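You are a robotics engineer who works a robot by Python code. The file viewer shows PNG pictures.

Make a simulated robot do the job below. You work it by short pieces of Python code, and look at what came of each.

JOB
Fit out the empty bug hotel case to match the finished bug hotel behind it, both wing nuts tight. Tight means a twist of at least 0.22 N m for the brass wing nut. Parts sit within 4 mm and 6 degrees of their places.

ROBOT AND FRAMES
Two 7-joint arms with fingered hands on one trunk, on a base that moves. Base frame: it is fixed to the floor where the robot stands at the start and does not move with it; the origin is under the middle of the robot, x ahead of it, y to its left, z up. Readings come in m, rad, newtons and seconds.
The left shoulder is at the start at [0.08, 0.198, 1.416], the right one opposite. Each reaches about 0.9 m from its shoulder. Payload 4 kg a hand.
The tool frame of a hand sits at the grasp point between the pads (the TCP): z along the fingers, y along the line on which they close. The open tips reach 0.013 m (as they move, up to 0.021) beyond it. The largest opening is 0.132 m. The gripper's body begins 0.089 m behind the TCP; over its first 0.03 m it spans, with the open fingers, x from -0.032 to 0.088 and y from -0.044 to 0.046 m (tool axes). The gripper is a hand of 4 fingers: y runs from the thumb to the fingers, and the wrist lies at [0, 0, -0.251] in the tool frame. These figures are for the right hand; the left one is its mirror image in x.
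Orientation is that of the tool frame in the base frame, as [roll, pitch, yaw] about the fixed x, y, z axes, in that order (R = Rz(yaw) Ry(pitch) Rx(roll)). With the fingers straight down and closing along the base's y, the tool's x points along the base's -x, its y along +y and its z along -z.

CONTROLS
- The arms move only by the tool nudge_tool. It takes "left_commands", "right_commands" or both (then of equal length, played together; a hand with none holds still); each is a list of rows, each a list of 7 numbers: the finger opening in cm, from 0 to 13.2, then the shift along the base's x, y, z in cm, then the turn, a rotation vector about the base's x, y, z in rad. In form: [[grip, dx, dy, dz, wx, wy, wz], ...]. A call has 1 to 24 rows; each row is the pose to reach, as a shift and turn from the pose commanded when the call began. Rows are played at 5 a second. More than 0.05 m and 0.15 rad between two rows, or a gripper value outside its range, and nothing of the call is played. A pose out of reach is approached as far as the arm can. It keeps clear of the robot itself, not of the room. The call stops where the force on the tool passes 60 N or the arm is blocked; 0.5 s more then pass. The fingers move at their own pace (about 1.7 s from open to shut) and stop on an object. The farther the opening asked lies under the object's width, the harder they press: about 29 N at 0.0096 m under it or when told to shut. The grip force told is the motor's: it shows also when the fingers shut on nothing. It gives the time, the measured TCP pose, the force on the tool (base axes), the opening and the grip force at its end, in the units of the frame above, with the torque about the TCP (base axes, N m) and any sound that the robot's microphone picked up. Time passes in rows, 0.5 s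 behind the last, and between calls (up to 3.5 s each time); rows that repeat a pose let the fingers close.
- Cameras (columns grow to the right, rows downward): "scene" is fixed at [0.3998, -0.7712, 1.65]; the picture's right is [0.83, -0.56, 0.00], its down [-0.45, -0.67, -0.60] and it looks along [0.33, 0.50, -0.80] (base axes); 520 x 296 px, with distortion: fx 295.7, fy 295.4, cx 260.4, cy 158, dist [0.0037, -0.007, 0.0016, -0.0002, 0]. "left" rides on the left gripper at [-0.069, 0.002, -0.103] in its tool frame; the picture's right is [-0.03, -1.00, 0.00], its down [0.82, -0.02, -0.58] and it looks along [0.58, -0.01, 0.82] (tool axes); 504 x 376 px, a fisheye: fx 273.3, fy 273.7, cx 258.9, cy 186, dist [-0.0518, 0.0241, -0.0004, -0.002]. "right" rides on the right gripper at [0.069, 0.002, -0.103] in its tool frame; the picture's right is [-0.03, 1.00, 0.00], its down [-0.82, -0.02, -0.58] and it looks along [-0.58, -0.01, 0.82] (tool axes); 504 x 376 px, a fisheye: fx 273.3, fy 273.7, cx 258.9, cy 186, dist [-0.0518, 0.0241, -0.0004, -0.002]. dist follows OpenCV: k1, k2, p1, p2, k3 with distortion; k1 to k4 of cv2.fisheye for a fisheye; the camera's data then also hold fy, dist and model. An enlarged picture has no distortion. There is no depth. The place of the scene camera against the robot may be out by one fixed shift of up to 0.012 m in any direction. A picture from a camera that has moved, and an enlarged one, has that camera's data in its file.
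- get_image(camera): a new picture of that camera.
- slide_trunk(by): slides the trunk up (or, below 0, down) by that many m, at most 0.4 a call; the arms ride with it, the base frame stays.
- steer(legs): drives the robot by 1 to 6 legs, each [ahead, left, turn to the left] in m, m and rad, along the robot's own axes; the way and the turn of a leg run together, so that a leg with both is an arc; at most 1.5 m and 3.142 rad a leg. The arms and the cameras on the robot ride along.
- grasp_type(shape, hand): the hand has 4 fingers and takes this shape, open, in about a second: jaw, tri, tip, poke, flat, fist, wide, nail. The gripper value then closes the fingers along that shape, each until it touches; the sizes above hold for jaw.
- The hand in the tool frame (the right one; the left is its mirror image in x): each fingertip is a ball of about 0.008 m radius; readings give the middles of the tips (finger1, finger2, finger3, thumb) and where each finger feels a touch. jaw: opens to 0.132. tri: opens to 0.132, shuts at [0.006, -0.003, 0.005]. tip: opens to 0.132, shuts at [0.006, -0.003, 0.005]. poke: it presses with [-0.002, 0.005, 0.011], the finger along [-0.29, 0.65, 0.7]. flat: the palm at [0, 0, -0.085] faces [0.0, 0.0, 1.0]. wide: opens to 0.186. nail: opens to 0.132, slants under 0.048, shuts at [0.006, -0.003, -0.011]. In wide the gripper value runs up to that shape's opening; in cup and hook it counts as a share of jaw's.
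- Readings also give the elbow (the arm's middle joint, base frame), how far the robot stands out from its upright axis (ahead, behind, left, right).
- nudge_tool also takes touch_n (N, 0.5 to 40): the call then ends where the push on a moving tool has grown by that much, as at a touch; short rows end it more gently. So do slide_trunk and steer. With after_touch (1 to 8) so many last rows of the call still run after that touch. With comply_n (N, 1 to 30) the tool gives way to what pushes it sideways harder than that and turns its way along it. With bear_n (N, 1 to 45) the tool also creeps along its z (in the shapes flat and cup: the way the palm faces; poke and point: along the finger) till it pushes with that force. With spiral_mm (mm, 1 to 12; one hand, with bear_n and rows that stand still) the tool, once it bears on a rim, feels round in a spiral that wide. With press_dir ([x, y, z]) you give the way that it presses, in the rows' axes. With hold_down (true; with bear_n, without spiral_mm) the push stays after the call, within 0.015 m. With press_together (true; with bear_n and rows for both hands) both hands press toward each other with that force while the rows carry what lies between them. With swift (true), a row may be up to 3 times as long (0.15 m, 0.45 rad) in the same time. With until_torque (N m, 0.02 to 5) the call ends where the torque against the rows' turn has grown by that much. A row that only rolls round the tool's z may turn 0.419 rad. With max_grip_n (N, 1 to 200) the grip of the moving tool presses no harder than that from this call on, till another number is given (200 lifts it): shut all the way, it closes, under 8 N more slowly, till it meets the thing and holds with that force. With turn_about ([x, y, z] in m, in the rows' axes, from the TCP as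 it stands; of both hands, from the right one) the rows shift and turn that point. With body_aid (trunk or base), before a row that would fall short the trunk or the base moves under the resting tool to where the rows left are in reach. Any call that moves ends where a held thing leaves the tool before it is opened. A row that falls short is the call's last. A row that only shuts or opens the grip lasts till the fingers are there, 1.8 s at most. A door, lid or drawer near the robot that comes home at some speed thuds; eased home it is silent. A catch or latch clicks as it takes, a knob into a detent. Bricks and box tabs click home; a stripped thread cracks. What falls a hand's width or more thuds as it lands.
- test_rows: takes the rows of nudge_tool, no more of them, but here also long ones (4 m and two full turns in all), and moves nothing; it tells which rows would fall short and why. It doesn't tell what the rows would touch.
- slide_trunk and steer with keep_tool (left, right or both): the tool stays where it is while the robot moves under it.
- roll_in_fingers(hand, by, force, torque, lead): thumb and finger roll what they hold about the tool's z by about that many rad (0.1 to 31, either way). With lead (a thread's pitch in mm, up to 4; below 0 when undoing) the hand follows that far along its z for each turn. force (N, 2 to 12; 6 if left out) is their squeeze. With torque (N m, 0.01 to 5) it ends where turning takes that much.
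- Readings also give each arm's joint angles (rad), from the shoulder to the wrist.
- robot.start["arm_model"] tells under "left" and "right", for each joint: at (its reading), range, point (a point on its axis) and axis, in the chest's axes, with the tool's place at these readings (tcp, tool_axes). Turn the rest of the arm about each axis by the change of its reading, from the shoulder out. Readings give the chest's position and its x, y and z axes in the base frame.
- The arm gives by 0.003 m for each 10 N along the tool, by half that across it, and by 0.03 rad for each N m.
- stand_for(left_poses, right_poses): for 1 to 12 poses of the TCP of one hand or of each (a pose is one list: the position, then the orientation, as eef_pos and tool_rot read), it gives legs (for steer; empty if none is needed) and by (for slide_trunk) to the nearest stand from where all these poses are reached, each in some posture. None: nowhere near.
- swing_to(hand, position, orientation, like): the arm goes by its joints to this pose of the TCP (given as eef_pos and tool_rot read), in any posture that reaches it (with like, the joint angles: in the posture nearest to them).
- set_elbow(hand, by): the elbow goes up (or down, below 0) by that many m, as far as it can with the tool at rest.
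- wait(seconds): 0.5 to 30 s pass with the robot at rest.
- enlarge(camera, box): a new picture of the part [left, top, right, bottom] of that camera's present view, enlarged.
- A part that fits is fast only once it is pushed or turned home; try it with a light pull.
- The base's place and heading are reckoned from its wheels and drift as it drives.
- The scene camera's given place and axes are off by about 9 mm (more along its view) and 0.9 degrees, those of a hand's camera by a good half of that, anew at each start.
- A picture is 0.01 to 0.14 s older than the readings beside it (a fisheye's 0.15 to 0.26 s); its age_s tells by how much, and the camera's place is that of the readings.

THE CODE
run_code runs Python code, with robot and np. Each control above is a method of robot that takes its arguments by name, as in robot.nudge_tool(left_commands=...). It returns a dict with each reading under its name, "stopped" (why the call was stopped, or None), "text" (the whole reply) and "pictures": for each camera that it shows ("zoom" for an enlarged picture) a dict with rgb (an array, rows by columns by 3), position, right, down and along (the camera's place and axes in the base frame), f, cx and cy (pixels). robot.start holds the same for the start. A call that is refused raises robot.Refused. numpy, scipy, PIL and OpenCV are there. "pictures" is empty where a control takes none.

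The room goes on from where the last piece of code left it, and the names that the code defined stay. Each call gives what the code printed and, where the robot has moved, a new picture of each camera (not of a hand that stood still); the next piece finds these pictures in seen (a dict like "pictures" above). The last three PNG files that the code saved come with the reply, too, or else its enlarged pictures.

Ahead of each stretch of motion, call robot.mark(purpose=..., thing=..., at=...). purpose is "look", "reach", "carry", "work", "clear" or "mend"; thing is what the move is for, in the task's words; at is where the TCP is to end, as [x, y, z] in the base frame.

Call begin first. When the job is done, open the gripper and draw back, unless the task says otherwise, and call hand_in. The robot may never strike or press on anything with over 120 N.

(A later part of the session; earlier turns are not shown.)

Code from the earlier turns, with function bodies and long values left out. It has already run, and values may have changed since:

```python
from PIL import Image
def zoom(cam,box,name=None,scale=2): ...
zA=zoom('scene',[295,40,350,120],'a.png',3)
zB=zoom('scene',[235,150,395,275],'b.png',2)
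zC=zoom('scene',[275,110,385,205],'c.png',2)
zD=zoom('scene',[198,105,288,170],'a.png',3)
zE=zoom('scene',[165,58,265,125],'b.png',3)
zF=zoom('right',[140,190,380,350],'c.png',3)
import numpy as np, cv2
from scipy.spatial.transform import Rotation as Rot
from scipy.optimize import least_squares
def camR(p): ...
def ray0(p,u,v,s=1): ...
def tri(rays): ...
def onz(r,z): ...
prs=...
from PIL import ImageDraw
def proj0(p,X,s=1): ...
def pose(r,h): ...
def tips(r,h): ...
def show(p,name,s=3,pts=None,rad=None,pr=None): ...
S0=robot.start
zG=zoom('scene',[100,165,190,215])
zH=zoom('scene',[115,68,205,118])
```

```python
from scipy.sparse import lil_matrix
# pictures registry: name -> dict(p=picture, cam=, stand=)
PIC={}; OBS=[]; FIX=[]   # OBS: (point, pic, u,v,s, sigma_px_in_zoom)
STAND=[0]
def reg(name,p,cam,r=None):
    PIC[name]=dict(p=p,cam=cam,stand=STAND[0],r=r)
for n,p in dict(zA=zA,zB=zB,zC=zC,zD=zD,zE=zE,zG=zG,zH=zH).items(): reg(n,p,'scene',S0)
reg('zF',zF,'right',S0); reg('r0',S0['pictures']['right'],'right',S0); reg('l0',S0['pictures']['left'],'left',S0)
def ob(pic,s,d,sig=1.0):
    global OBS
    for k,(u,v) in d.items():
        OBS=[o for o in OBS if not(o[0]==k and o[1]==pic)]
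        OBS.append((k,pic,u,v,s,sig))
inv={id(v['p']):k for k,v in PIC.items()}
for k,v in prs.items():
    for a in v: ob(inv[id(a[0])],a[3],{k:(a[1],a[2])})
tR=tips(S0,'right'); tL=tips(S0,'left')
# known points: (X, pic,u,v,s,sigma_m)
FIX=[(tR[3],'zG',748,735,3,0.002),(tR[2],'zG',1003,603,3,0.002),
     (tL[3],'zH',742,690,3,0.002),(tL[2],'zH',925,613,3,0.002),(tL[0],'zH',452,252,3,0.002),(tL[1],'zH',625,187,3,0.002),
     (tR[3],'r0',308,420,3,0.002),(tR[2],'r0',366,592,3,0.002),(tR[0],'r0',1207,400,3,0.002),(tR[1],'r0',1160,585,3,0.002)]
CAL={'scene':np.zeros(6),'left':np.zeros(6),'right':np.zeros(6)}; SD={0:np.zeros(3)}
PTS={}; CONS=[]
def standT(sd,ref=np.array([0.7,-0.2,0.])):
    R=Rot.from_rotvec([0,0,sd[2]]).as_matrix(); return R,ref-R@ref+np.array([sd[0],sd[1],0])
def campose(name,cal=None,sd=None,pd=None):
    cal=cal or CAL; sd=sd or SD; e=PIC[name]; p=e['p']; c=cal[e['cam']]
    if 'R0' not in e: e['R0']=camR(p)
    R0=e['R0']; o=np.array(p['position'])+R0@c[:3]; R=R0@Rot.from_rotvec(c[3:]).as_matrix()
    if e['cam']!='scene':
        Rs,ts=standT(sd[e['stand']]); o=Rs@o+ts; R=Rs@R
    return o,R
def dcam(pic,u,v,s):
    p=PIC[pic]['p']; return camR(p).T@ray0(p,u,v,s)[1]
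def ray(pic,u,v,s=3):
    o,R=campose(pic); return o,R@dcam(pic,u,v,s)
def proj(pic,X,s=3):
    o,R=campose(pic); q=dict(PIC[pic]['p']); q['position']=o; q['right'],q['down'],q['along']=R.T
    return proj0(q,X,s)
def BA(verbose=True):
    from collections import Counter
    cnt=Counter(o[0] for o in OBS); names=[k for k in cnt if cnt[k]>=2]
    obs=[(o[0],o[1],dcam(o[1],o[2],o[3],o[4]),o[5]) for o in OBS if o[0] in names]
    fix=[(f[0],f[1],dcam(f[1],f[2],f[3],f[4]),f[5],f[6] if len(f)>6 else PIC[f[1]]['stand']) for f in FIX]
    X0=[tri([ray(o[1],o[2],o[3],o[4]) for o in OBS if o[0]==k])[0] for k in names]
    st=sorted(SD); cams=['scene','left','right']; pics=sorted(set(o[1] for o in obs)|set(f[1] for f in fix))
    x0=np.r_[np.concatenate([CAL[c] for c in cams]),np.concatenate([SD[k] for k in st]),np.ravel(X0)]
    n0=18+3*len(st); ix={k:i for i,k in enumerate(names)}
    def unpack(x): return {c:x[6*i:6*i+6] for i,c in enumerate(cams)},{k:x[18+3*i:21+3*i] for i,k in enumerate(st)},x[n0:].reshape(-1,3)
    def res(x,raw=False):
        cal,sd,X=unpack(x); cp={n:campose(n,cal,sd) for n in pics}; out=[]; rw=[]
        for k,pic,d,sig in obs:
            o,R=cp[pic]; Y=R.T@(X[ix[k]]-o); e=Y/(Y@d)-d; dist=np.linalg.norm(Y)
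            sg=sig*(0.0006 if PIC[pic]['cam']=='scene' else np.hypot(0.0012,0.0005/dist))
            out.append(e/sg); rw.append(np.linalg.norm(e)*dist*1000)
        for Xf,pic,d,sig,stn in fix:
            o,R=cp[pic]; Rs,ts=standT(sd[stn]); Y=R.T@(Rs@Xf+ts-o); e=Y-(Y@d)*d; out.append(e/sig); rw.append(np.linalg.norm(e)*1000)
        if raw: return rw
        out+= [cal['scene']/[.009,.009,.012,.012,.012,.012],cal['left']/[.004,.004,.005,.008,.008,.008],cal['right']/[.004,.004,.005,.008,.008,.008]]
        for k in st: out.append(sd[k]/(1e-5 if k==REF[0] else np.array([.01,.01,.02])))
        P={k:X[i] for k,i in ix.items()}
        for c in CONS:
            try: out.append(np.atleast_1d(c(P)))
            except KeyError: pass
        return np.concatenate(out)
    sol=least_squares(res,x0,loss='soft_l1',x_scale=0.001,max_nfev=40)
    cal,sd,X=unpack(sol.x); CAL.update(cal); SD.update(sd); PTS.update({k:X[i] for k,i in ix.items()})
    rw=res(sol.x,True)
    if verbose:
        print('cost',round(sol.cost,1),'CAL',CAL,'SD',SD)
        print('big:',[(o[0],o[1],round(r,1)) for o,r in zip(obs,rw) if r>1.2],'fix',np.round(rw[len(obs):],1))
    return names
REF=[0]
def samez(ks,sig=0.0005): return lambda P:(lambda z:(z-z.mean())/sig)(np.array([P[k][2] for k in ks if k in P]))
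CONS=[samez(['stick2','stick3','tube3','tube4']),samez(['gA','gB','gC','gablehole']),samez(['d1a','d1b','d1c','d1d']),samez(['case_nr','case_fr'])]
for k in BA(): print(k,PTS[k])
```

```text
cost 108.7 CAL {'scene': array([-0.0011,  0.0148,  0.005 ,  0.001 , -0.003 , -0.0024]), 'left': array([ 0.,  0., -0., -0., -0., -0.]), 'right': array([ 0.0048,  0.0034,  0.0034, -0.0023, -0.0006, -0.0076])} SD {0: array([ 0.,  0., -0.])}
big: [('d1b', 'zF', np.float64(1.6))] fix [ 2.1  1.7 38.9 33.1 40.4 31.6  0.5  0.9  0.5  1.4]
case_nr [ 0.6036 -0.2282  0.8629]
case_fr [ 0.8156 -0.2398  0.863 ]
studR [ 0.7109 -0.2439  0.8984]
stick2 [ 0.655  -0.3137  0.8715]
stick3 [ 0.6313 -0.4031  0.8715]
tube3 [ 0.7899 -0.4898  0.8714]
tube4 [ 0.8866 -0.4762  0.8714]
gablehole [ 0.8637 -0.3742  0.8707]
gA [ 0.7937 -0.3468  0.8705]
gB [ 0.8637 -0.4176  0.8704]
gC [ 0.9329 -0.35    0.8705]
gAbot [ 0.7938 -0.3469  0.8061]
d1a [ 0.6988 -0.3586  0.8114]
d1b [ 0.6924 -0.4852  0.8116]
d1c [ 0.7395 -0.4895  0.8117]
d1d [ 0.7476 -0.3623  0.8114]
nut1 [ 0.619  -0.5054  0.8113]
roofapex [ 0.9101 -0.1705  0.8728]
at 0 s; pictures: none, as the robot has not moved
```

```python
FIX[2:6]=[(tL[2],'zH',742,690,3,0.002),(tL[3],'zH',925,613,3,0.002),(tL[1],'zH',452,252,3,0.002),(tL[0],'zH',625,187,3,0.002)]
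for k in BA(): print(k,PTS[k])
zt=PTS['gAbot'][2]; ztop=PTS['stick2'][2]; zc=PTS['case_nr'][2]
def at(pic,u,v,s,z): return onz(ray(pic,u,v,s),z)
for n,a in dict(case_nl=('zD',234,347,3,zc),case_fl=('zD',955,55,3,zc),studL=('zD',575,68,3,PTS['studR'][2]),stick1=('zD',329,46,3,ztop),tube1=('zE',1072,523,3,ztop),
 tube2=('zC',488,87,2,ztop),stick4=('zC',752,356,2,ztop),nut2=('zC',596,293,2,zt+.006),
 La=('zB',323,466,2,zt+.006),Lb=('zB',354,543,2,zt+.006),Lc=('zB',651,440,2,zt+.006),Ld=('zB',614,369,2,zt+.006),
 d2a=('zB',664,244,2,zt+.006),d2b=('zB',712,300,2,zt+.006),d2c=('zB',859,212,2,zt+.006),d2d=('zB',809,160,2,zt+.006),
 blk1=('zA',190,247,3,ztop),blk2=('zA',333,254,3,ztop),blk3=('zA',327,342,3,ztop),blk4=('zA',180,334,3,ztop),
 red1=('zA',312,471,3,ztop),red2=('zA',461,473,3,ztop),red3=('zA',467,574,3,ztop),red4=('zA',308,572,3,ztop),
 gr1=('zA',537,665,3,ztop),gr2=('zA',650,751,3,ztop),gr3=('zA',533,823,3,ztop),gr4=('zA',419,735,3,ztop),log=('zA',612,375,3,ztop),
 meshH1=('zE',825,380,3,zt+.014),meshH2=('zE',1288,213,3,zt+.014),knob=('zE',1056,258,3,zt+.034),
 hotelfoot=('zA',978,815,3,zt+.012),bar1=('zE',190,412,3,zt+.01),bar4=('zE',425,797,3,zt+.01)).items(): print(n,at(*a))
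```

```text
cost 10.5 CAL {'scene': array([-0.001 ,  0.0146, -0.0027,  0.0008,  0.0012,  0.0005]), 'left': array([ 0., -0.,  0., -0., -0., -0.]), 'right': array([ 0.0051,  0.0035,  0.0032, -0.0031, -0.0019, -0.0046])} SD {0: array([0., 0., 0.])}
big: [('d1b', 'zF', np.float64(1.5))] fix [2.1 1.7 0.4 0.6 0.5 0.8 0.5 0.9 0.9 1.7]
case_nr [ 0.607  -0.2281  0.8608]
case_fr [ 0.8214 -0.2406  0.8608]
studR [ 0.7154 -0.2443  0.8966]
stick2 [ 0.6586 -0.3147  0.8695]
stick3 [ 0.6343 -0.4049  0.8694]
tube3 [ 0.7944 -0.4931  0.8694]
tube4 [ 0.8923 -0.4798  0.8693]
gablehole [ 0.8696 -0.3765  0.8686]
gA [ 0.7988 -0.3486  0.8685]
gB [ 0.8694 -0.4204  0.8683]
gC [ 0.9397 -0.3524  0.8685]
gAbot [ 0.799  -0.3487  0.8032]
d1a [ 0.7029 -0.3601  0.8086]
d1b [ 0.6958 -0.4881  0.8088]
d1c [ 0.7434 -0.4926  0.8089]
d1d [ 0.7522 -0.3641  0.8087]
nut1 [ 0.6215 -0.5081  0.8086]
roofapex [ 0.9174 -0.1709  0.8707]
case_nl [ 0.6157 -0.0801  0.8608]
case_fl [ 0.8318 -0.0938  0.8608]
studL [ 0.7256 -0.0737  0.8966]
stick1 [ 0.6859 -0.003   0.8695]
tube1 [ 0.8016 -0.0082  0.8695]
tube2 [ 0.9905 -0.3025  0.8695]
stick4 [ 0.9777 -0.5215  0.8695]
nut2 [ 0.9818 -0.4208  0.8092]
La [ 0.5895 -0.5532  0.8092]
Lb [ 0.5781 -0.6009  0.8092]
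Lc [ 0.7662 -0.6519  0.8092]
Ld [ 0.7788 -0.6048  0.8092]
d2a [ 0.8675 -0.5569  0.8092]
d2b [ 0.8648 -0.6046  0.8092]
d2c [ 0.9953 -0.6128  0.8092]
d2d [ 0.9981 -0.5647  0.8092]
blk1 [1.0328 0.1082 0.8695]
blk2 [1.0767 0.0735 0.8695]
blk3 [1.0421 0.0303 0.8695]
blk4 [0.9984 0.0654 0.8695]
red1 [ 0.9927 -0.0278  0.8695]
red2 [ 1.0374 -0.059   0.8695]
red3 [ 1.0052 -0.1043  0.8695]
red4 [ 0.9587 -0.0719  0.8695]
gr1 [ 0.9963 -0.1554  0.8695]
gr2 [ 1.0016 -0.2103  0.8695]
gr3 [ 0.9472 -0.2152  0.8695]
gr4 [ 0.9411 -0.1605  0.8695]
log [ 1.1196 -0.0454  0.8695]
meshH1 [0.7982 0.1467 0.8172]
meshH2 [0.9691 0.1354 0.8172]
knob [0.8799 0.1356 0.8372]
hotelfoot [ 1.1208 -0.2608  0.8152]
bar1 [0.6226 0.251  0.8132]
bar4 [0.6107 0.0519 0.8132]
at 0 s; pictures: none, as the robot has not moved
```

```python
AM=S0['arm_model']
def fk(h,q,full=False):
    m=AM[h]; R=np.eye(3); t=np.zeros(3); pts=[]; axs=[]
    for i in range(7):
        a=np.array(m['axis'][i]); a=a/np.linalg.norm(a); p=np.array(m['point'][i])
        pts.append(R@p+t); axs.append(R@a)
        th=q[i]-m['at'][i]; K=np.array([[0,-a[2],a[1]],[a[2],0,-a[0]],[-a[1],a[0],0]])
        Ri=np.eye(3)+np.sin(th)*K+(1-np.cos(th))*K@K
        t=R@(p-Ri@p)+t; R=R@Ri
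    tcp=R@np.array(m['tcp'])+t; Rt=R@np.array(m['tool_axes']).T
    return (tcp,Rt,np.array(pts),np.array(axs)) if full else (tcp,Rt)
def ik(h,p,R,chest,q0,iters=60,marg=0.03):
    lo,hi=np.array(AM[h]['range']).T; lo=lo+marg; hi=hi-marg; q=np.clip(np.array(q0,float),lo,hi); p=np.array(p)-chest
    for it in range(iters):
        t,Rt,pts,axs=fk(h,q,True)
        e=np.r_[p-t,0.3*Rot.from_matrix(R@Rt.T).as_rotvec()]
        if np.linalg.norm(e)<3e-4: return q,True
        J=np.r_[np.cross(axs,t-pts).T,0.3*axs.T]; free=np.ones(7,bool)
        for _ in range(3):
            Jf=J*free; dq=Jf.T@np.linalg.solve(Jf@Jf.T+1e-4*np.eye(6),e)
            bad=((q+dq>hi)&(q>=hi-1e-6))|((q+dq<lo)&(q<=lo+1e-6))
            if not (bad&free).any(): break
            free&=~bad
        dq*=min(1,0.4/np.abs(dq).max()); q=np.clip(q+dq,lo,hi)
    return q,False
def Rdown(yaw):  # yaw 0: start orientation (tool x=-X, y=+Y); positive = ccw from above
    return Rot.from_rotvec([0,0,yaw]).as_matrix()@np.diag([-1.,1,-1])
def eul(R): return [float(x) for x in Rot.from_matrix(R).as_euler('xyz')]
q0={h:np.array(S0[h+'_joint angles']) for h in('left','right')}
for h in q0:
    t,Rt,pts,axs=fk(h,q0[h],True); print(h,t+S0['chest position'],np.linalg.norm(np.diff(pts,axis=0),axis=1))
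def yawrange(h,p,chest):
    q,ok=ik(h,p,Rdown(0),chest,q0[h],200)
    if not ok: return None
    out=[]
    for sg in(-1,1):
        qq=q; a=0
        while abs(a)<6.2:
            qq,ok=ik(h,p,Rdown(a+sg*0.15),chest,qq)
            if not ok: break
            a+=sg*0.15
        out.append(int(np.degrees(a)))
    return out,np.round(q,2)
for bx,by,bz in[(0.35,-0.2,1.416),(0.4,-0.2,1.416),(0.4,-0.2,1.33),(0.45,-0.2,1.33)]:
    ch=np.array([bx,by,bz]); print(ch)
    for h,p in[('right',(0.68,-0.6,0.81)),('right',(0.93,-0.585,0.81)),('right',(0.99,-0.3,0.86)),('right',(0.64,-0.2,0.86)),('right',(0.62,-0.5,0.81)),('left',(0.64,-0.16,0.86)),('left',(1.12,-0.03,0.86)),('left',(1.04,0.07,0.86)),('left',(0.72,-0.16,0.95))]:
        print('  ',h,p,yawrange(h,p,ch))
print(robot.stand_for(left_poses=[[1.12,-0.03,0.86]+eul(Rdown(0)),[0.65,-0.13,0.86]+eul(Rdown(0))],right_poses=[[0.93,-0.585,0.81]+eul(Rdown(0)),[0.65,-0.2,0.86]+eul(Rdown(0))]))
```

```text
left [0.5255 0.0579 0.9887] [0.1    0.168  0.1718 0.1041 0.2075 0.07  ]
right [ 0.3619 -0.282   1.0244] [0.1    0.168  0.1717 0.104  0.2075 0.07  ]
[ 0.35  -0.2    1.416]
   right (0.68, -0.6, 0.81) ([-154, 197], array([ 0.68, -0.18,  0.24,  1.54,  2.5 ,  1.97,  0.25]))
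   right (0.93, -0.585, 0.81) ([-120, 214], array([ 0.36,  0.86, -0.16,  0.51,  2.73,  1.44,  0.8 ]))
   right (0.99, -0.3, 0.86) ([-42, 42], array([-0.17,  1.08, -0.22,  0.35,  2.73,  1.42,  1.33]))
   right (0.64, -0.2, 0.86) ([-77, 275], array([-0.75, -0.18,  0.05,  1.92,  2.34,  2.25,  1.51]))
   right (0.62, -0.5, 0.81) ([-137, 206], array([ 0.49, -0.46,  0.17,  1.87,  2.52,  1.93,  0.46]))
   left (0.64, -0.16, 0.86) ([-85, 266], array([-0.64, -0.16, -0.13,  2.09,  2.33,  2.25, -1.74]))
   left (1.12, -0.03, 0.86) None
   left (1.04, 0.07, 0.86) None
   left (0.72, -0.16, 0.95) ([-68, 300], array([-0.5 , -0.2 ,  0.44,  1.79,  1.94,  2.76, -2.28]))
[ 0.4   -0.2    1.416]
   right (0.68, -0.6, 0.81) ([-163, 189], array([ 0.79, -0.3 ,  0.26,  1.64,  2.5 ,  1.96,  0.14]))
   right (0.93, -0.585, 0.81) ([-128, 214], array([0.39, 0.49, 0.01, 0.92, 2.62, 1.72, 0.65]))
   right (0.99, -0.3, 0.86) ([-103, 240], array([-0.19,  0.62, -0.07,  0.98,  2.55,  1.87,  1.16]))
   right (0.64, -0.2, 0.86) ([-68, 275], array([-0.88, -0.27,  0.03,  2.03,  2.35,  2.23,  1.66]))
   right (0.62, -0.5, 0.81) ([-146, 197], array([ 0.63, -0.58,  0.15,  1.96,  2.55,  1.86,  0.35]))
   left (0.64, -0.16, 0.86) ([-94, 257], array([-0.77, -0.26, -0.17,  2.2 ,  2.36,  2.21, -1.58]))
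   left (1.12, -0.03, 0.86) None
   left (1.04, 0.07, 0.86) ([-51, 292], array([ 0.13,  1.02, -0.28,  0.56,  2.69,  1.54, -2.15]))
   left (0.72, -0.16, 0.95) ([-68, 292], array([-0.58, -0.38,  0.53,  1.87,  1.96,  2.74, -2.18]))
[ 0.4  -0.2   1.33]
   right (0.68, -0.6, 0.81) ([-180, 180], array([ 0.79, -0.45,  0.56,  1.72,  2.28,  2.32, -0.07]))
   right (0.93, -0.585, 0.81) ([-146, 206], array([0.39, 0.35, 0.25, 1.11, 2.42, 2.12, 0.45]))
   right (0.99, -0.3, 0.86) ([-111, 232], array([-0.19,  0.53,  0.12,  1.15,  2.32,  2.27,  0.93]))
   right (0.64, -0.2, 0.86) ([-94, 266], array([-0.88, -0.4 ,  0.38,  2.06,  1.94,  2.77,  1.25]))
   right (0.62, -0.5, 0.81) ([-163, 180], array([ 0.63, -0.72,  0.39,  2.11,  2.35,  2.23,  0.15]))
   left (0.64, -0.16, 0.86) ([-77, 283], array([-0.77, -0.5 ,  0.39,  2.13,  1.98,  2.72, -1.96]))
   left (1.12, -0.03, 0.86) None
   left (1.04, 0.07, 0.86) ([-42, 300], array([ 0.13,  0.84, -0.15,  0.99,  2.43,  2.08, -2.4 ]))
   left (0.72, -0.16, 0.95) ([-51, 292], array([-0.58, -0.81,  1.39,  1.46,  1.9 ,  2.8 , -2.23]))
[ 0.45 -0.2   1.33]
   right (0.68, -0.6, 0.81) ([-180, 171], array([ 0.93, -0.56,  0.57,  1.81,  2.3 ,  2.3 , -0.2 ]))
   right (0.93, -0.585, 0.81) ([-146, 206], array([0.44, 0.15, 0.35, 1.27, 2.35, 2.22, 0.35]))
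   right (0.99, -0.3, 0.86) ([-120, 232], array([-0.21,  0.32,  0.24,  1.34,  2.21,  2.44,  0.84]))
   right (0.64, -0.2, 0.86) ([-85, 275], array([-1.05, -0.43,  0.26,  2.2 ,  1.93,  2.78,  1.41]))
   right (0.62, -0.5, 0.81) ([-171, 171], array([ 0.84, -0.83,  0.36,  2.19,  2.4 ,  2.13, -0.01]))
   left (0.64, -0.16, 0.86) ([-85, 275], array([-0.95, -0.56,  0.3 ,  2.26,  2.02,  2.67, -1.74]))
   left (1.12, -0.03, 0.86) ([-42, 292], array([-0.05,  1.02, -0.24,  0.77,  2.53,  1.9 , -2.13]))
   left (1.04, 0.07, 0.86) ([-34, 309], array([ 0.14,  0.58, -0.  ,  1.26,  2.29,  2.31, -2.56]))
   left (0.72, -0.16, 0.95) ([-60, 292], array([-0.69, -0.96,  1.37,  1.64,  1.9 ,  2.81, -2.13]))
{'stopped': None, 'text': 'legs: [[0.6, -0.15, 0.0]]\nby: -0.1', 'legs': [[0.6, -0.15, 0.0]], 'by': -0.1, 'pictures': {}}
at 0 s; pictures: scene
```

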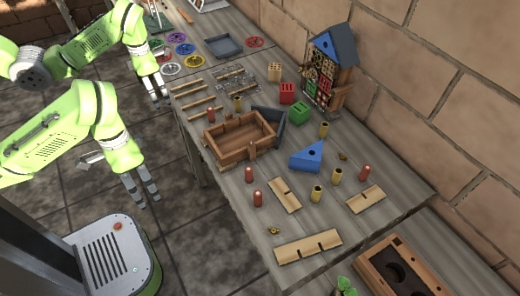

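```python
def Z(name,cam,c,w=None,r=None,save=None,s=3):
    if cam=='scene': w=w or 86; h=w*296/520
    else: w=w or 100; h=w*0.75
    box=[c[0]-w/2,c[1]-h/2,c[0]+w/2,c[1]+h/2]
    W,H=(520,296) if cam=='scene' else (504,376)
    dx=max(0,-box[0])-max(0,box[2]-W); dy=max(0,-box[1])-max(0,box[3]-H)
    box=[box[0]+dx,box[1]+dy,box[2]+dx,box[3]+dy]
    p=zoom(cam,box); reg(name,p,cam,r)
    if save: view(name,save,s)
    return p
def view(name,fn,s=3,pts=None,lines=None,crop=None,gain=1.0):
    p=PIC[name]['p']; a=np.clip(255*(p['rgb']/255.)**(1/gain),0,255).astype(np.uint8)
    im=Image.fromarray(a); im=im.resize((im.width*s,im.height*s),Image.LANCZOS); d=ImageDraw.Draw(im)
    if pts is not None:
        for u,v in proj(name,np.array(pts),s): d.line([u-6,v,u+6,v],fill=(255,0,255)); d.line([u,v-6,u,v+6],fill=(255,0,255))
    if lines is not None:
        for a,b in lines:
            uv=proj(name,np.linspace(a,b,12),s); d.line([tuple(x) for x in uv],fill=(0,255,255))
    if crop: im=im.crop(crop)
    im.save(fn)
for n,c in dict(sLong=(305,245),sD1=(275,192),sD2=(355,190),sGable=(315,152),sCase=(243,137),sMesh=(236,82),sBlk=(290,88),sHotel=(322,75),sHotelLo=(320,100),sHotelHi=(330,45),sStick1=(215,108),sGreen=(305,120),sNut2=(345,165)).items(): Z(n,'scene',c)
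view('sLong','a.png',gain=1.5); view('sD2','b.png',gain=1.5); view('sHotel','c.png',gain=1.5)
print(PIC['sLong']['p']['f'])
print('legs',[at('r0',u,v,3,0) for u,v in[(490,270),(545,270),(1140,305),(1190,315)]])
print('estop',tri([ray('l0',239,151,1),ray0(S0['pictures']['scene'],118,226)]))
print('edge',at('zF',300,318,3,zt),at('zF',1200,348,3,zt))
```

```text
1785.3
legs [array([ 0.5727, -0.7078,  0.    ]), array([ 0.5819, -0.6225,  0.    ]), array([0.6366, 0.2634, 0.    ]), array([0.6452, 0.3557, 0.    ])]
estop (array([0.1558, 0.1206, 0.275 ]), [np.float64(5.6), np.float64(5.6)])
edge [ 0.5584 -0.422   0.8032] [ 0.576  -0.1416  0.8032]
at 0 s; pictures: a.png, b.png, c.png
```

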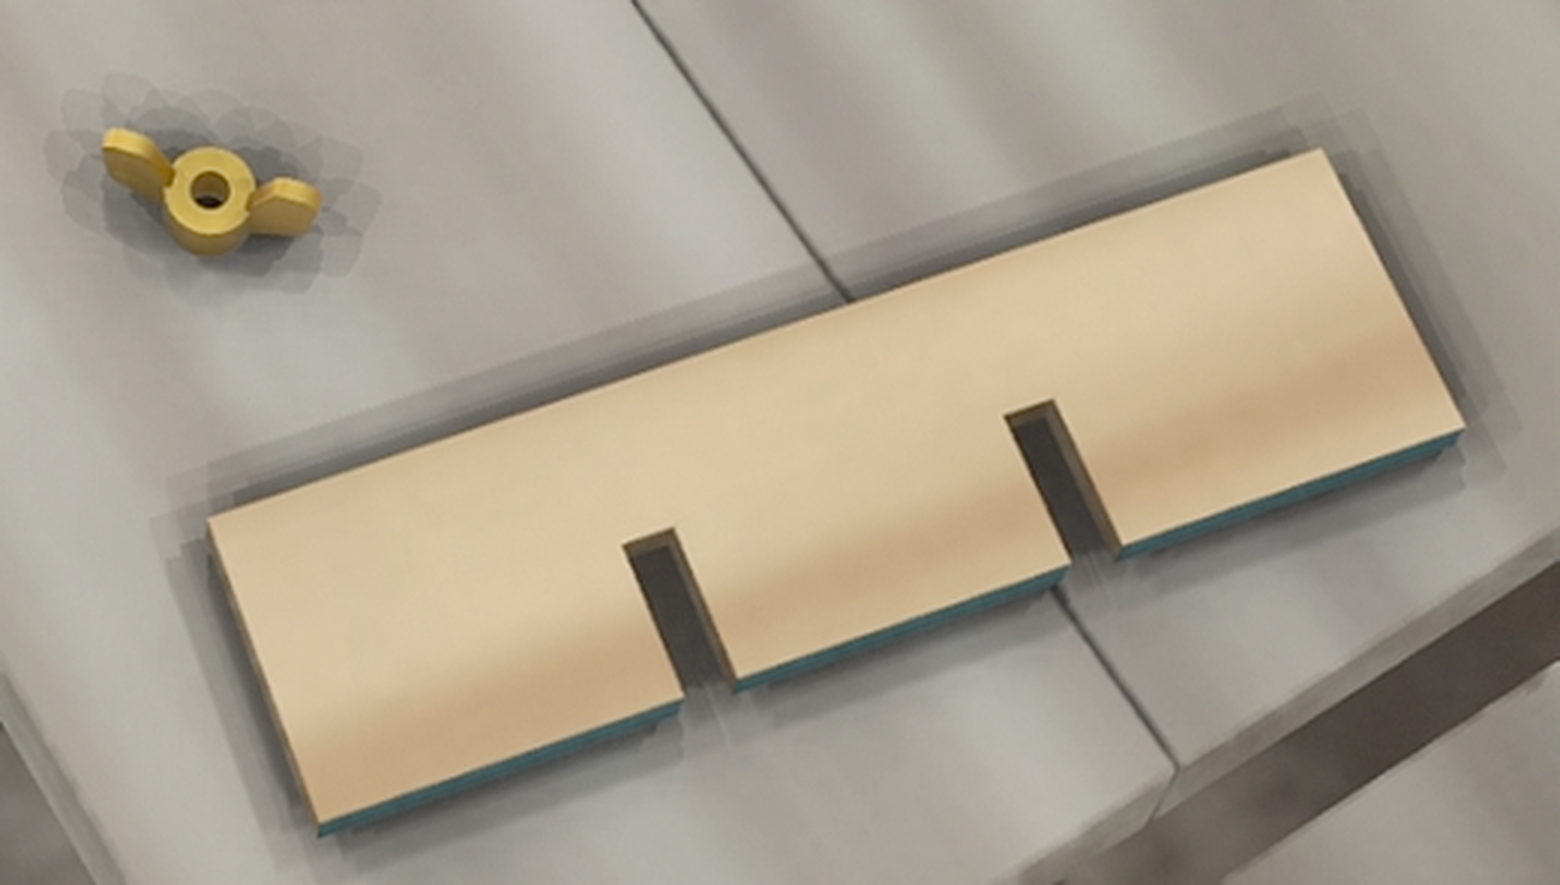

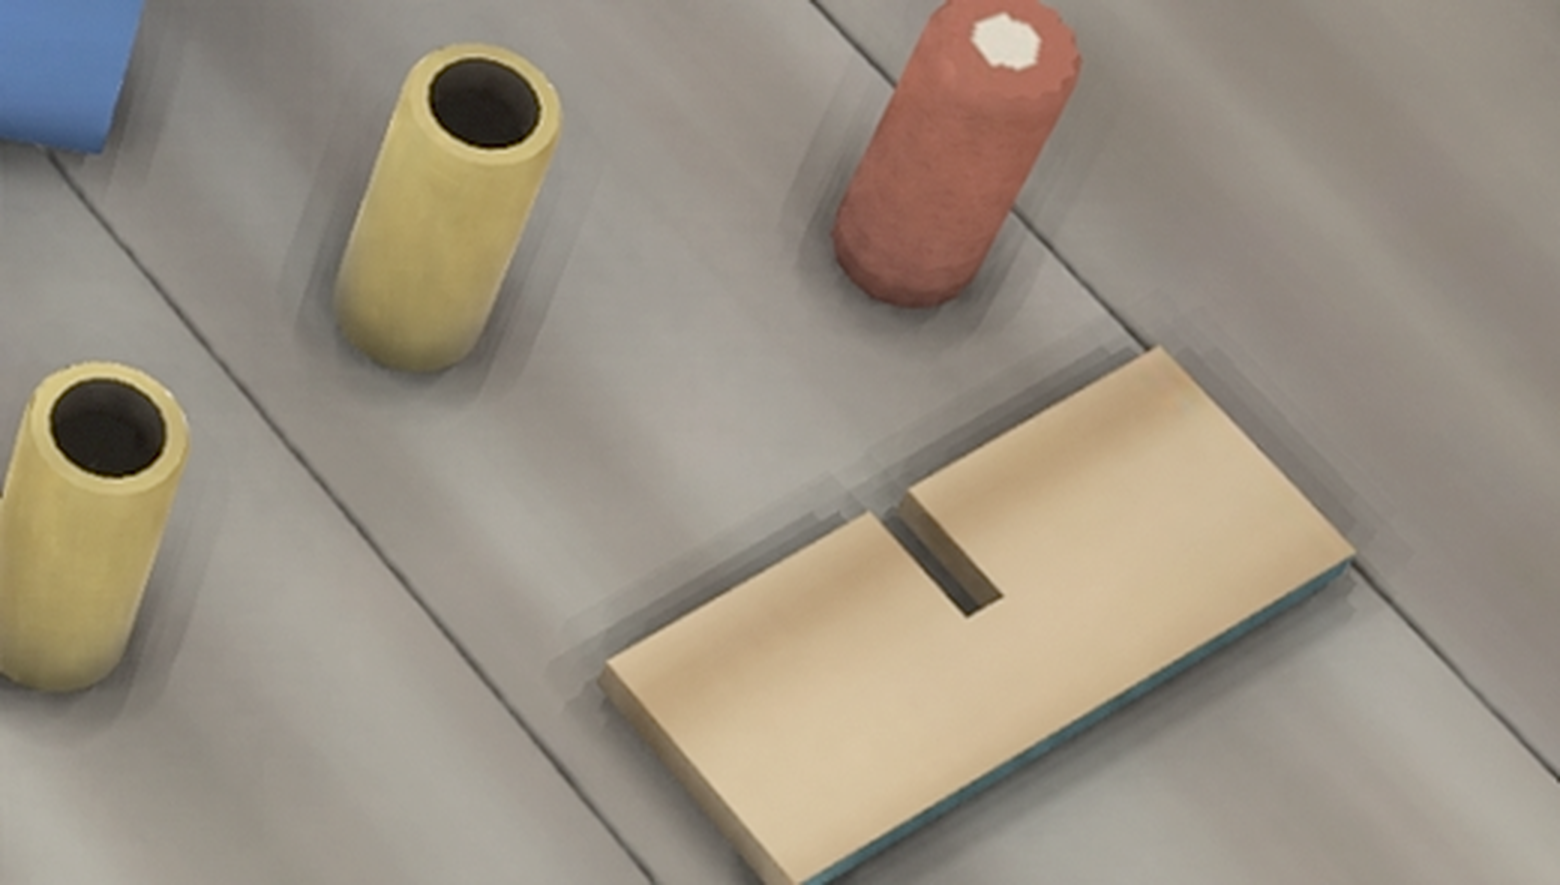

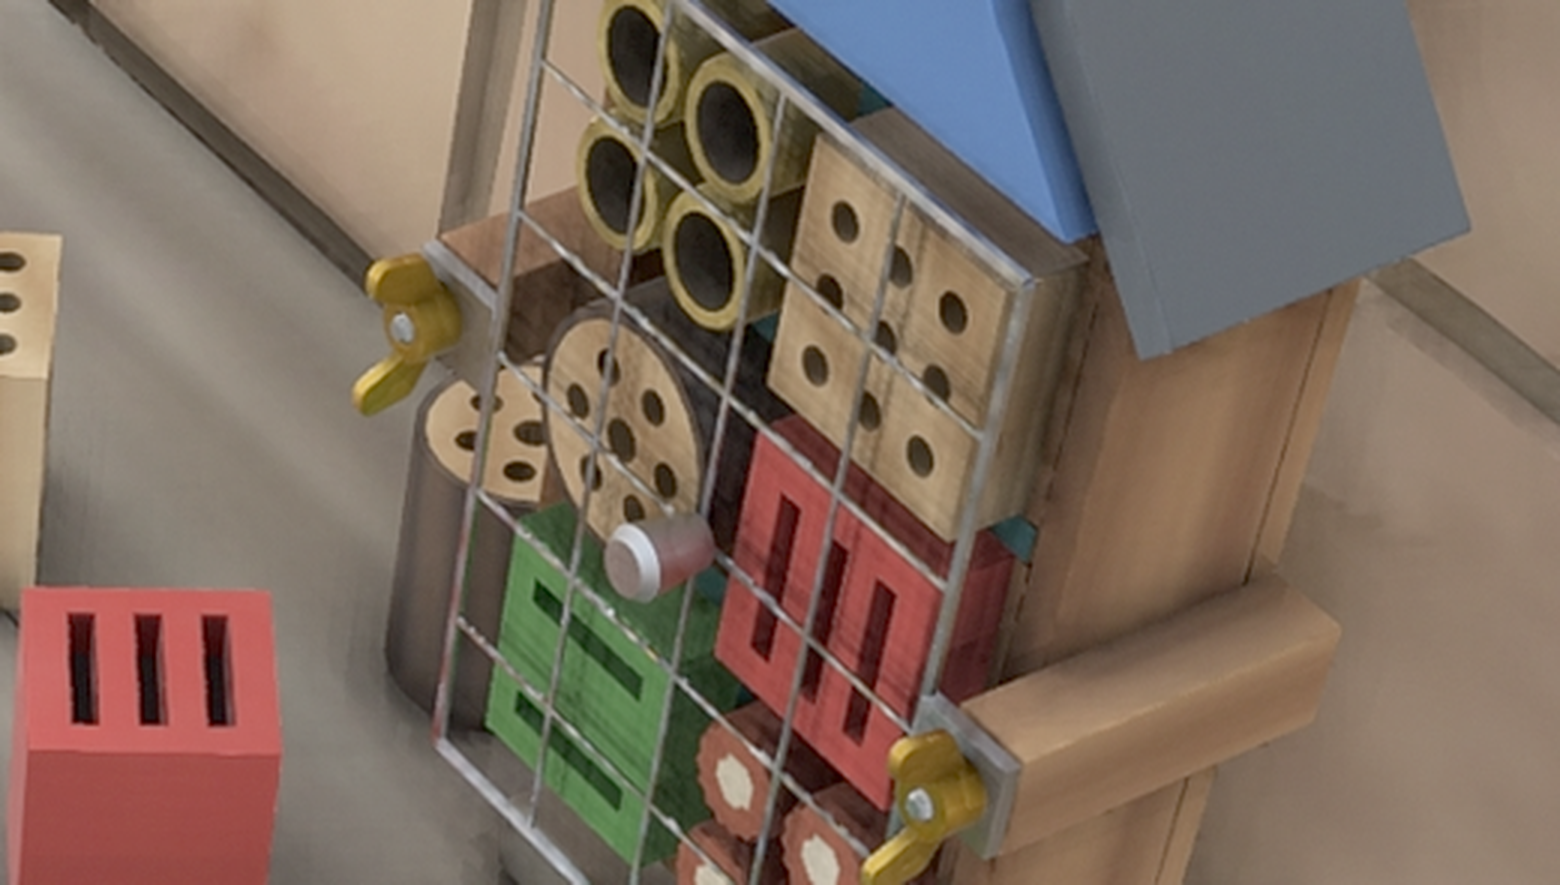

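```python
zb=zt+0.006
P=lambda u,v,z=zb,pic='sLong':at(pic,u,v,3,z)
a,b,c,d=P(208,520),P(318,824),P(1465,426),P(1324,148)
print(a,b,c,d,[np.linalg.norm(x) for x in(a-b,b-c,c-d,d-a)])
s=[P(684,697),P(738,679),P(1071,563),P(1122,545),P(623,546),P(674,527),P(1004,416),P(1054,400)]
e=(c-b)/np.linalg.norm(c-b); n=np.cross([0,0,1],e)
print([(round((x-b)@e*1000,1),round((x-b)@n*1000,1)) for x in s],np.degrees(np.arctan2(e[1],e[0])))
def height(pic,top,bot,z,s=3):
    X=at(pic,*top,s,z); o,dd=ray(pic,*bot,s); t=((X-o)[:2]@dd[:2])/(dd[:2]@dd[:2]); return z-(o+t*dd)[2]
print('thick',height('sD2',(608,664),(600,685),zb),height('sLong',(318,824),(319,837),zb))
view('sCase','a.png',gain=1.3); view('sD1','b.png',gain=1.3); view('sGable','c.png',gain=1.3)
```

```text
[ 0.5895 -0.5538  0.8092] [ 0.5762 -0.6017  0.8092] [ 0.7655 -0.6532  0.8092] [ 0.7789 -0.6054  0.8092] [np.float64(0.04973155719510263), np.float64(0.19612395851122497), np.float64(0.04962026598159391), np.float64(0.19624549380601009)]
[(np.float64(60.7), np.float64(0.0)), (np.float64(69.7), np.float64(-0.1)), (np.float64(126.7), np.float64(-0.0)), (np.float64(135.6), np.float64(0.0)), (np.float64(60.9), np.float64(25.0)), (np.float64(69.7), np.float64(25.2)), (np.float64(126.9), np.float64(25.0)), (np.float64(135.7), np.float64(24.8))] -15.202145751584032
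thick 0.007426849736005159 0.006163525469278119
at 0 s; pictures: a.png, b.png, c.png
```

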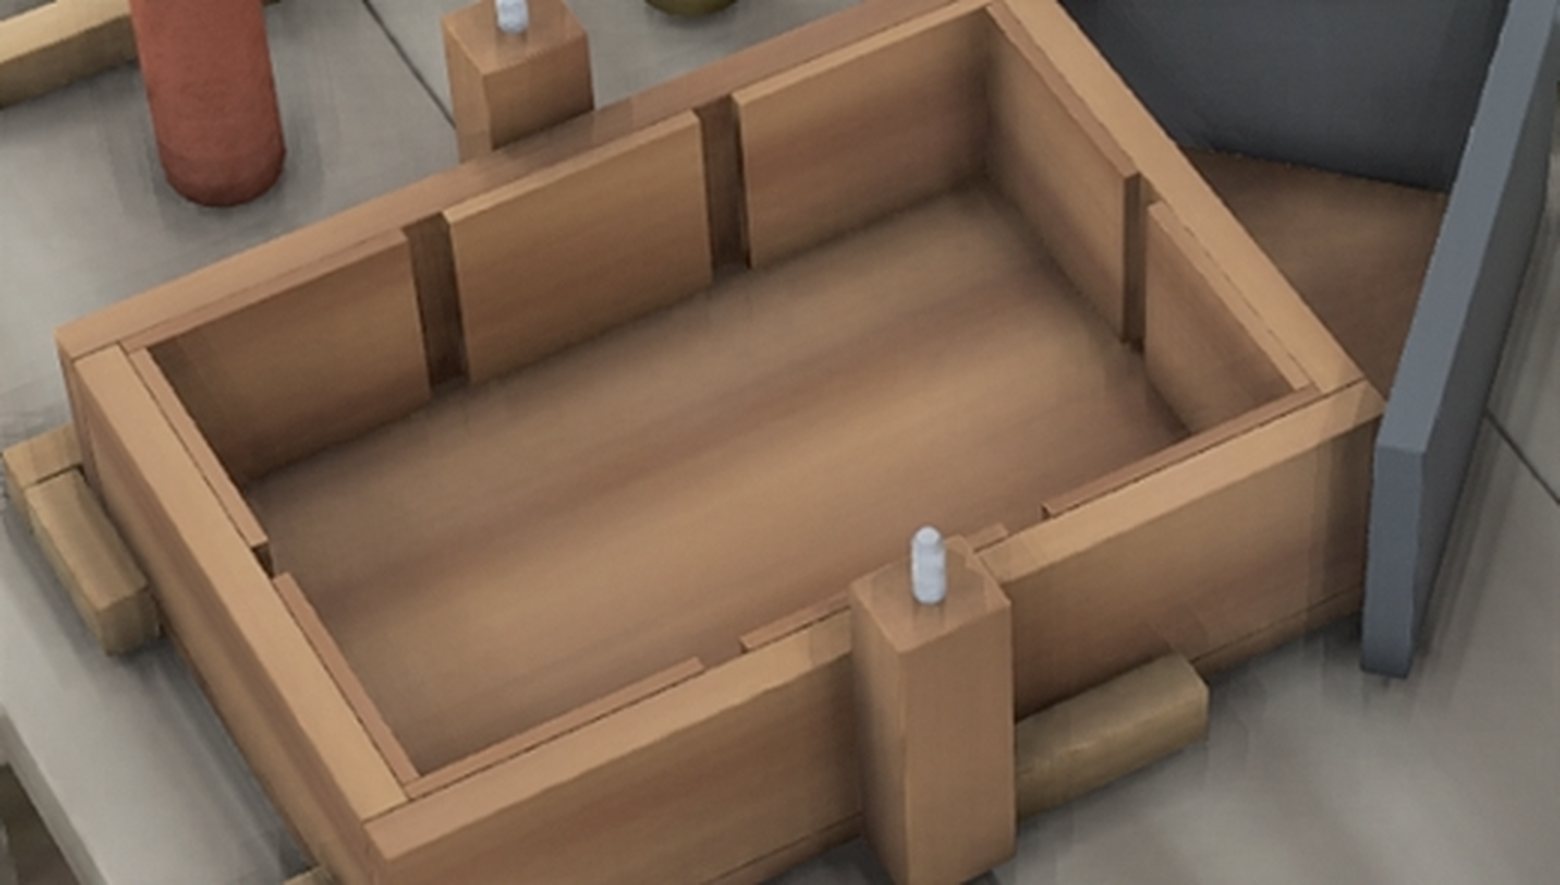

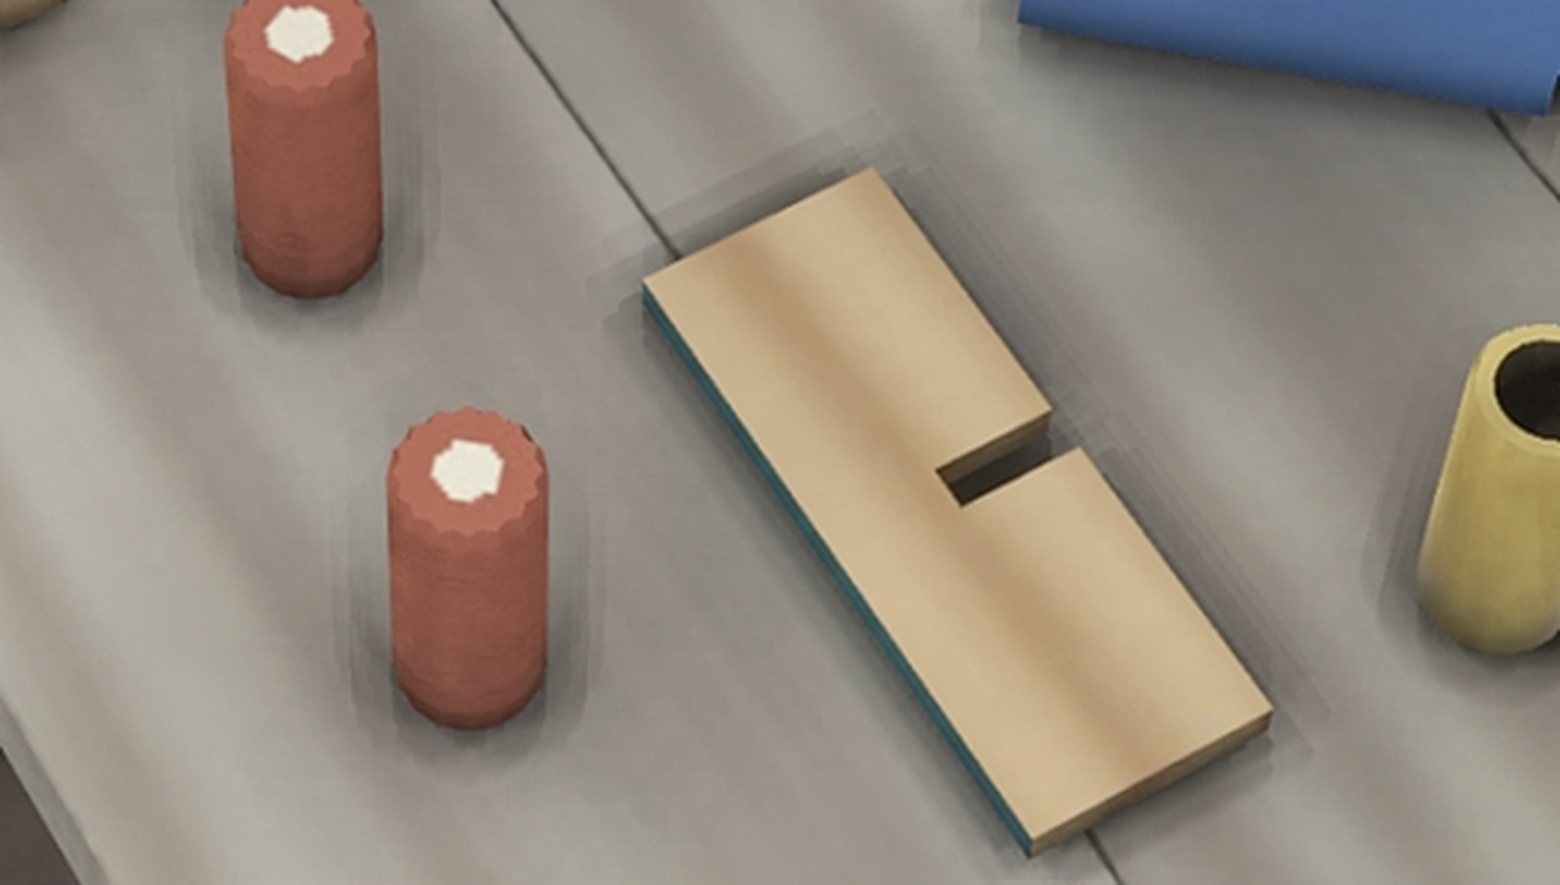

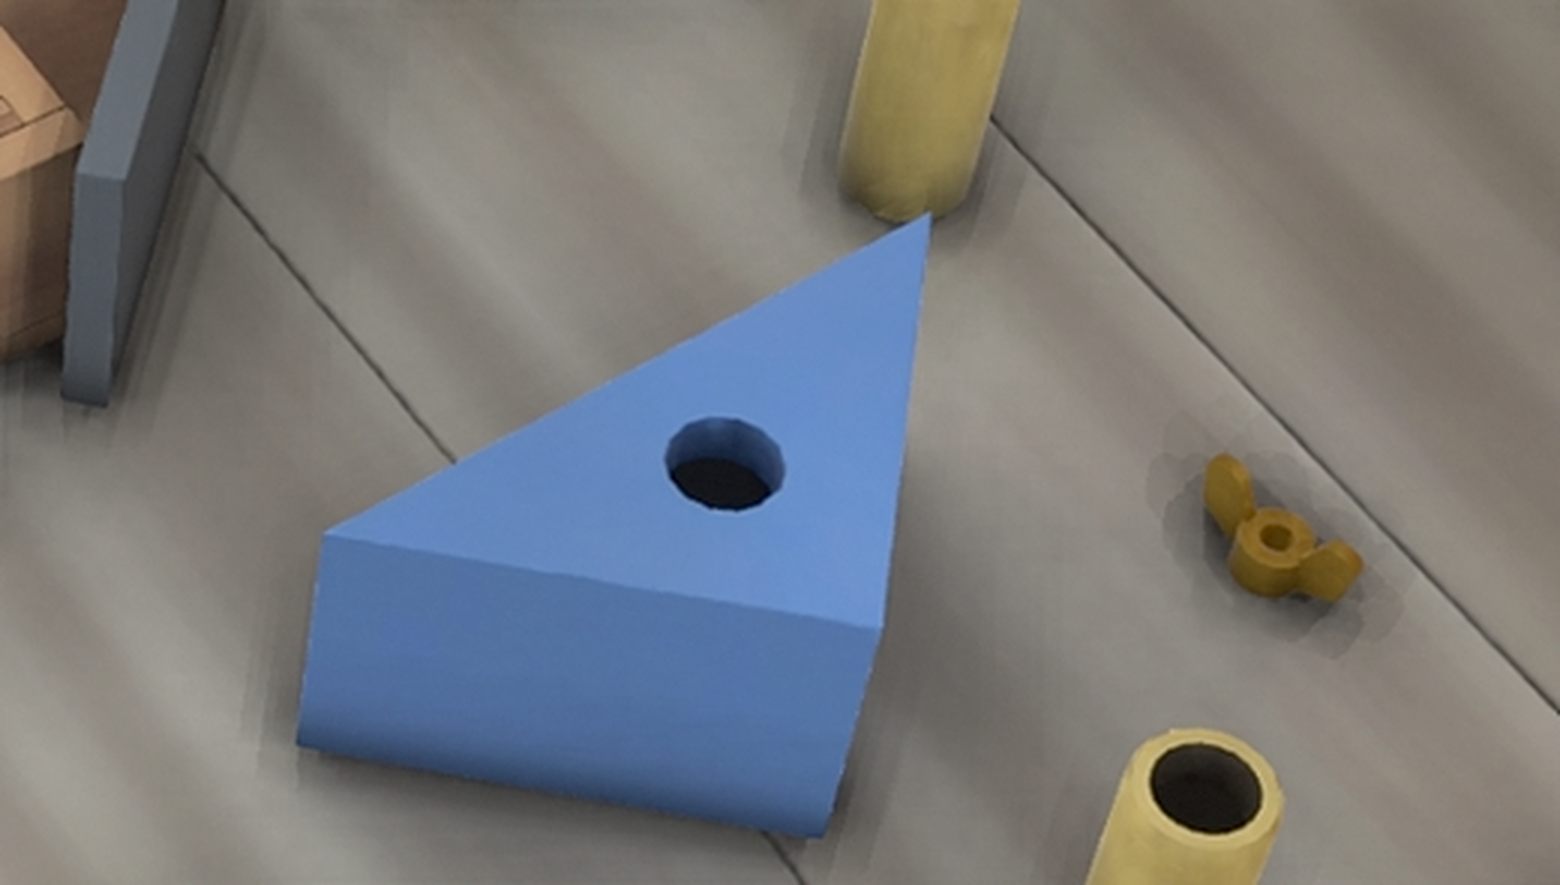

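```python
ob('sLong',3,dict(La=(208,520),Lb=(318,824),Lc=(1465,426),Ld=(1324,148),Ls1a=(684,697),Ls1b=(738,679),Ls2a=(1071,563),Ls2b=(1122,545),nut1=(209,188)))
OBS=[o for o in OBS if not(o[0]=='nut1' and o[1] in('zB','zF'))]
OBS=[o for o in OBS if not(o[0] in('d1a','d1b','d1c','d1d','stick2','stick3','tube3','tube4','gA','gB','gC','gablehole','gAbot','case_nr','case_fr','studR') and PIC[o[1]]['cam']=='scene')]
ob('sD1',3,dict(d1a=(642,280),d1b=(1033,842),d1c=(1273,710),d1d=(873,167),d1sa=(1051,410),d1sb=(1080,447),stick2=(300,33),stick3=(468,471)))
ob('sD2',3,dict(d2a=(608,664),d2c=(1355,552),d2d=(1156,347),d2sa=(869,512),d2sb=(909,490),tube3=(108,427),tube4=(485,103),stick4=(1007,41)))
ob('sGable',3,dict(gA=(325,533),gB=(882,629),gC=(931,212),gablehole=(725,464),gAbot=(297,744),nut2=(1275,537),roofR=(122,180)))
caseF=dict(case_nl=(55,330),case_nr=(387,860),case_fr=(1384,412),gNl=(268,543),gNr=(289,573),gFl=(1128,178),gFr=(1149,205),gL1a=(406,238),gL1b=(448,222),gL2a=(697,120),gL2b=(738,104),
 gR1a=(698,657),gR1b=(741,638),gR2a=(1001,524),gR2b=(1043,507),in_nl=(148,347),in_nr=(417,779),in_fr=(1296,389),in_fl=(988,8))
ob('sCase',3,caseF); ob('sCase',3,dict(studR=(928,537)))
ob('zD',3,dict(case_fl=(955,55),studL=(575,73),stick1=(329,46)))
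BA()
zc=PTS['case_nr'][2]; zt=PTS['gAbot'][2]
C={k:at('sCase',*v,3,zc) for k,v in caseF.items()}
cc=(C['in_nl']+C['in_nr']+C['in_fr']+C['in_fl'])/4; ex=C['in_fr']+C['in_fl']-C['in_nl']-C['in_nr']; ex/=np.linalg.norm(ex); ey=np.cross([0,0,1],ex)
print(cc,np.degrees(np.arctan2(ex[1],ex[0])),zt)
loc=lambda X:np.round([(X-cc)@ex*1000,(X-cc)@ey*1000,(X[2]-zt)*1000],1)
for k,v in C.items(): print(k,loc(v))
print('depth',height('sCase',(988,8),(986,178),zc),height('sCase',(448,222),(469,380),zc),height('sCase',(738,104),(751,267),zc))
print('post h',height('zD',(872,586),(880,773),zt+0.08),'gable',height('sGable',(325,533),(297,744),PTS['gA'][2]),'roof',height('sGable',(122,180),(107,406),zt+0.068), 'div',height('sD1',(1033,842),(1030,859),zt+.007),height('sD1',(1273,710),(1269,729),zt+.007))
zp=zt+0.079
print([loc(at('sCase',*v,3,zp)) for v in[(850,583),(902,652),(1011,605),(961,535),(930,595),(513,24)]],loc(PTS['studR']))
print('roof',[loc(at('zD',*v,3,PTS['roofapex'][2])) for v in[(1372,72),(1332,88),(1231,431),(1267,434),(886,8)]])
for k in('gA','gB','gC','gablehole','d1a','d1b','d1c','d1d'): print(k,PTS[k])
```

```text
cost 5.4 CAL {'scene': array([-0.0003,  0.0146,  0.0005,  0.0011, -0.0004,  0.0011]), 'left': array([ 0., -0.,  0.,  0., -0.,  0.]), 'right': array([ 0.0051,  0.0034,  0.0024, -0.0014, -0.0022, -0.0061])} SD {0: array([0., 0., 0.])}
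big: [] fix [1.2 0.9 0.5 0.6 0.4 0.7 0.3 0.5 0.7 1.3]
[ 0.7194 -0.1595  0.8599] -3.766759680416278 0.8035685997656768
case_nl [-108.3   74.7   56.4]
case_nr [-107.7  -75.5   56.4]
case_fr [106.6 -74.4  56.4]
gNl [-94.9   4.   56.4]
gNr [-94.6  -4.8  56.4]
gFl [95.   4.5 56.4]
gFr [94.9 -4.  56.4]
gL1a [-37.9  62.4  56.4]
gL1b [-28.7  62.2  56.4]
gL2a [27.4 62.4 56.4]
gL2b [36.7 62.2 56.4]
gR1a [-36.8 -61.8  56.4]
gR1b [-27.7 -61.8  56.4]
gR2a [ 28.3 -61.9  56.4]
gR2b [ 37.3 -62.2  56.4]
in_nl [-94.3  61.4  56.4]
in_nr [-94.9 -61.4  56.4]
in_fr [ 94.9 -60.8  56.4]
in_fl [94.3 60.8 56.4]
depth 0.050338190521545645 0.04729439693632331 0.04852336766222376
post h 0.07654491276991227 gable 0.06698425813776909 roof 0.06902511538419276 div 0.006486490481907192 0.007000969781906785
[array([-11.8, -77.1,  79. ]), array([-11.3, -96.2,  79. ]), array([ 11.3, -96.5,  79. ]), array([ 11.5, -77.3,  79. ]), array([ -0.4, -87. ,  79. ]), array([-1.2, 84.1, 79. ])] [  0.7 -85.   92.6]
roof [array([197.1,   1.9,  66.7]), array([184.4,   2.1,  66.7]), array([ 95.9, -88.6,  66.7]), array([103.2, -94. ,  66.7]), array([94.8, 90.1, 66.7])]
gA [ 0.7973 -0.348   0.8686]
gB [ 0.8672 -0.4203  0.8684]
gC [ 0.9391 -0.3511  0.8686]
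gablehole [ 0.8676 -0.3763  0.8687]
d1a [ 0.7016 -0.3593  0.809 ]
d1b [ 0.6931 -0.489   0.809 ]
d1c [ 0.7426 -0.4924  0.8092]
d1d [ 0.7511 -0.363   0.8091]
at 0 s; pictures: none, as the robot has not moved
```

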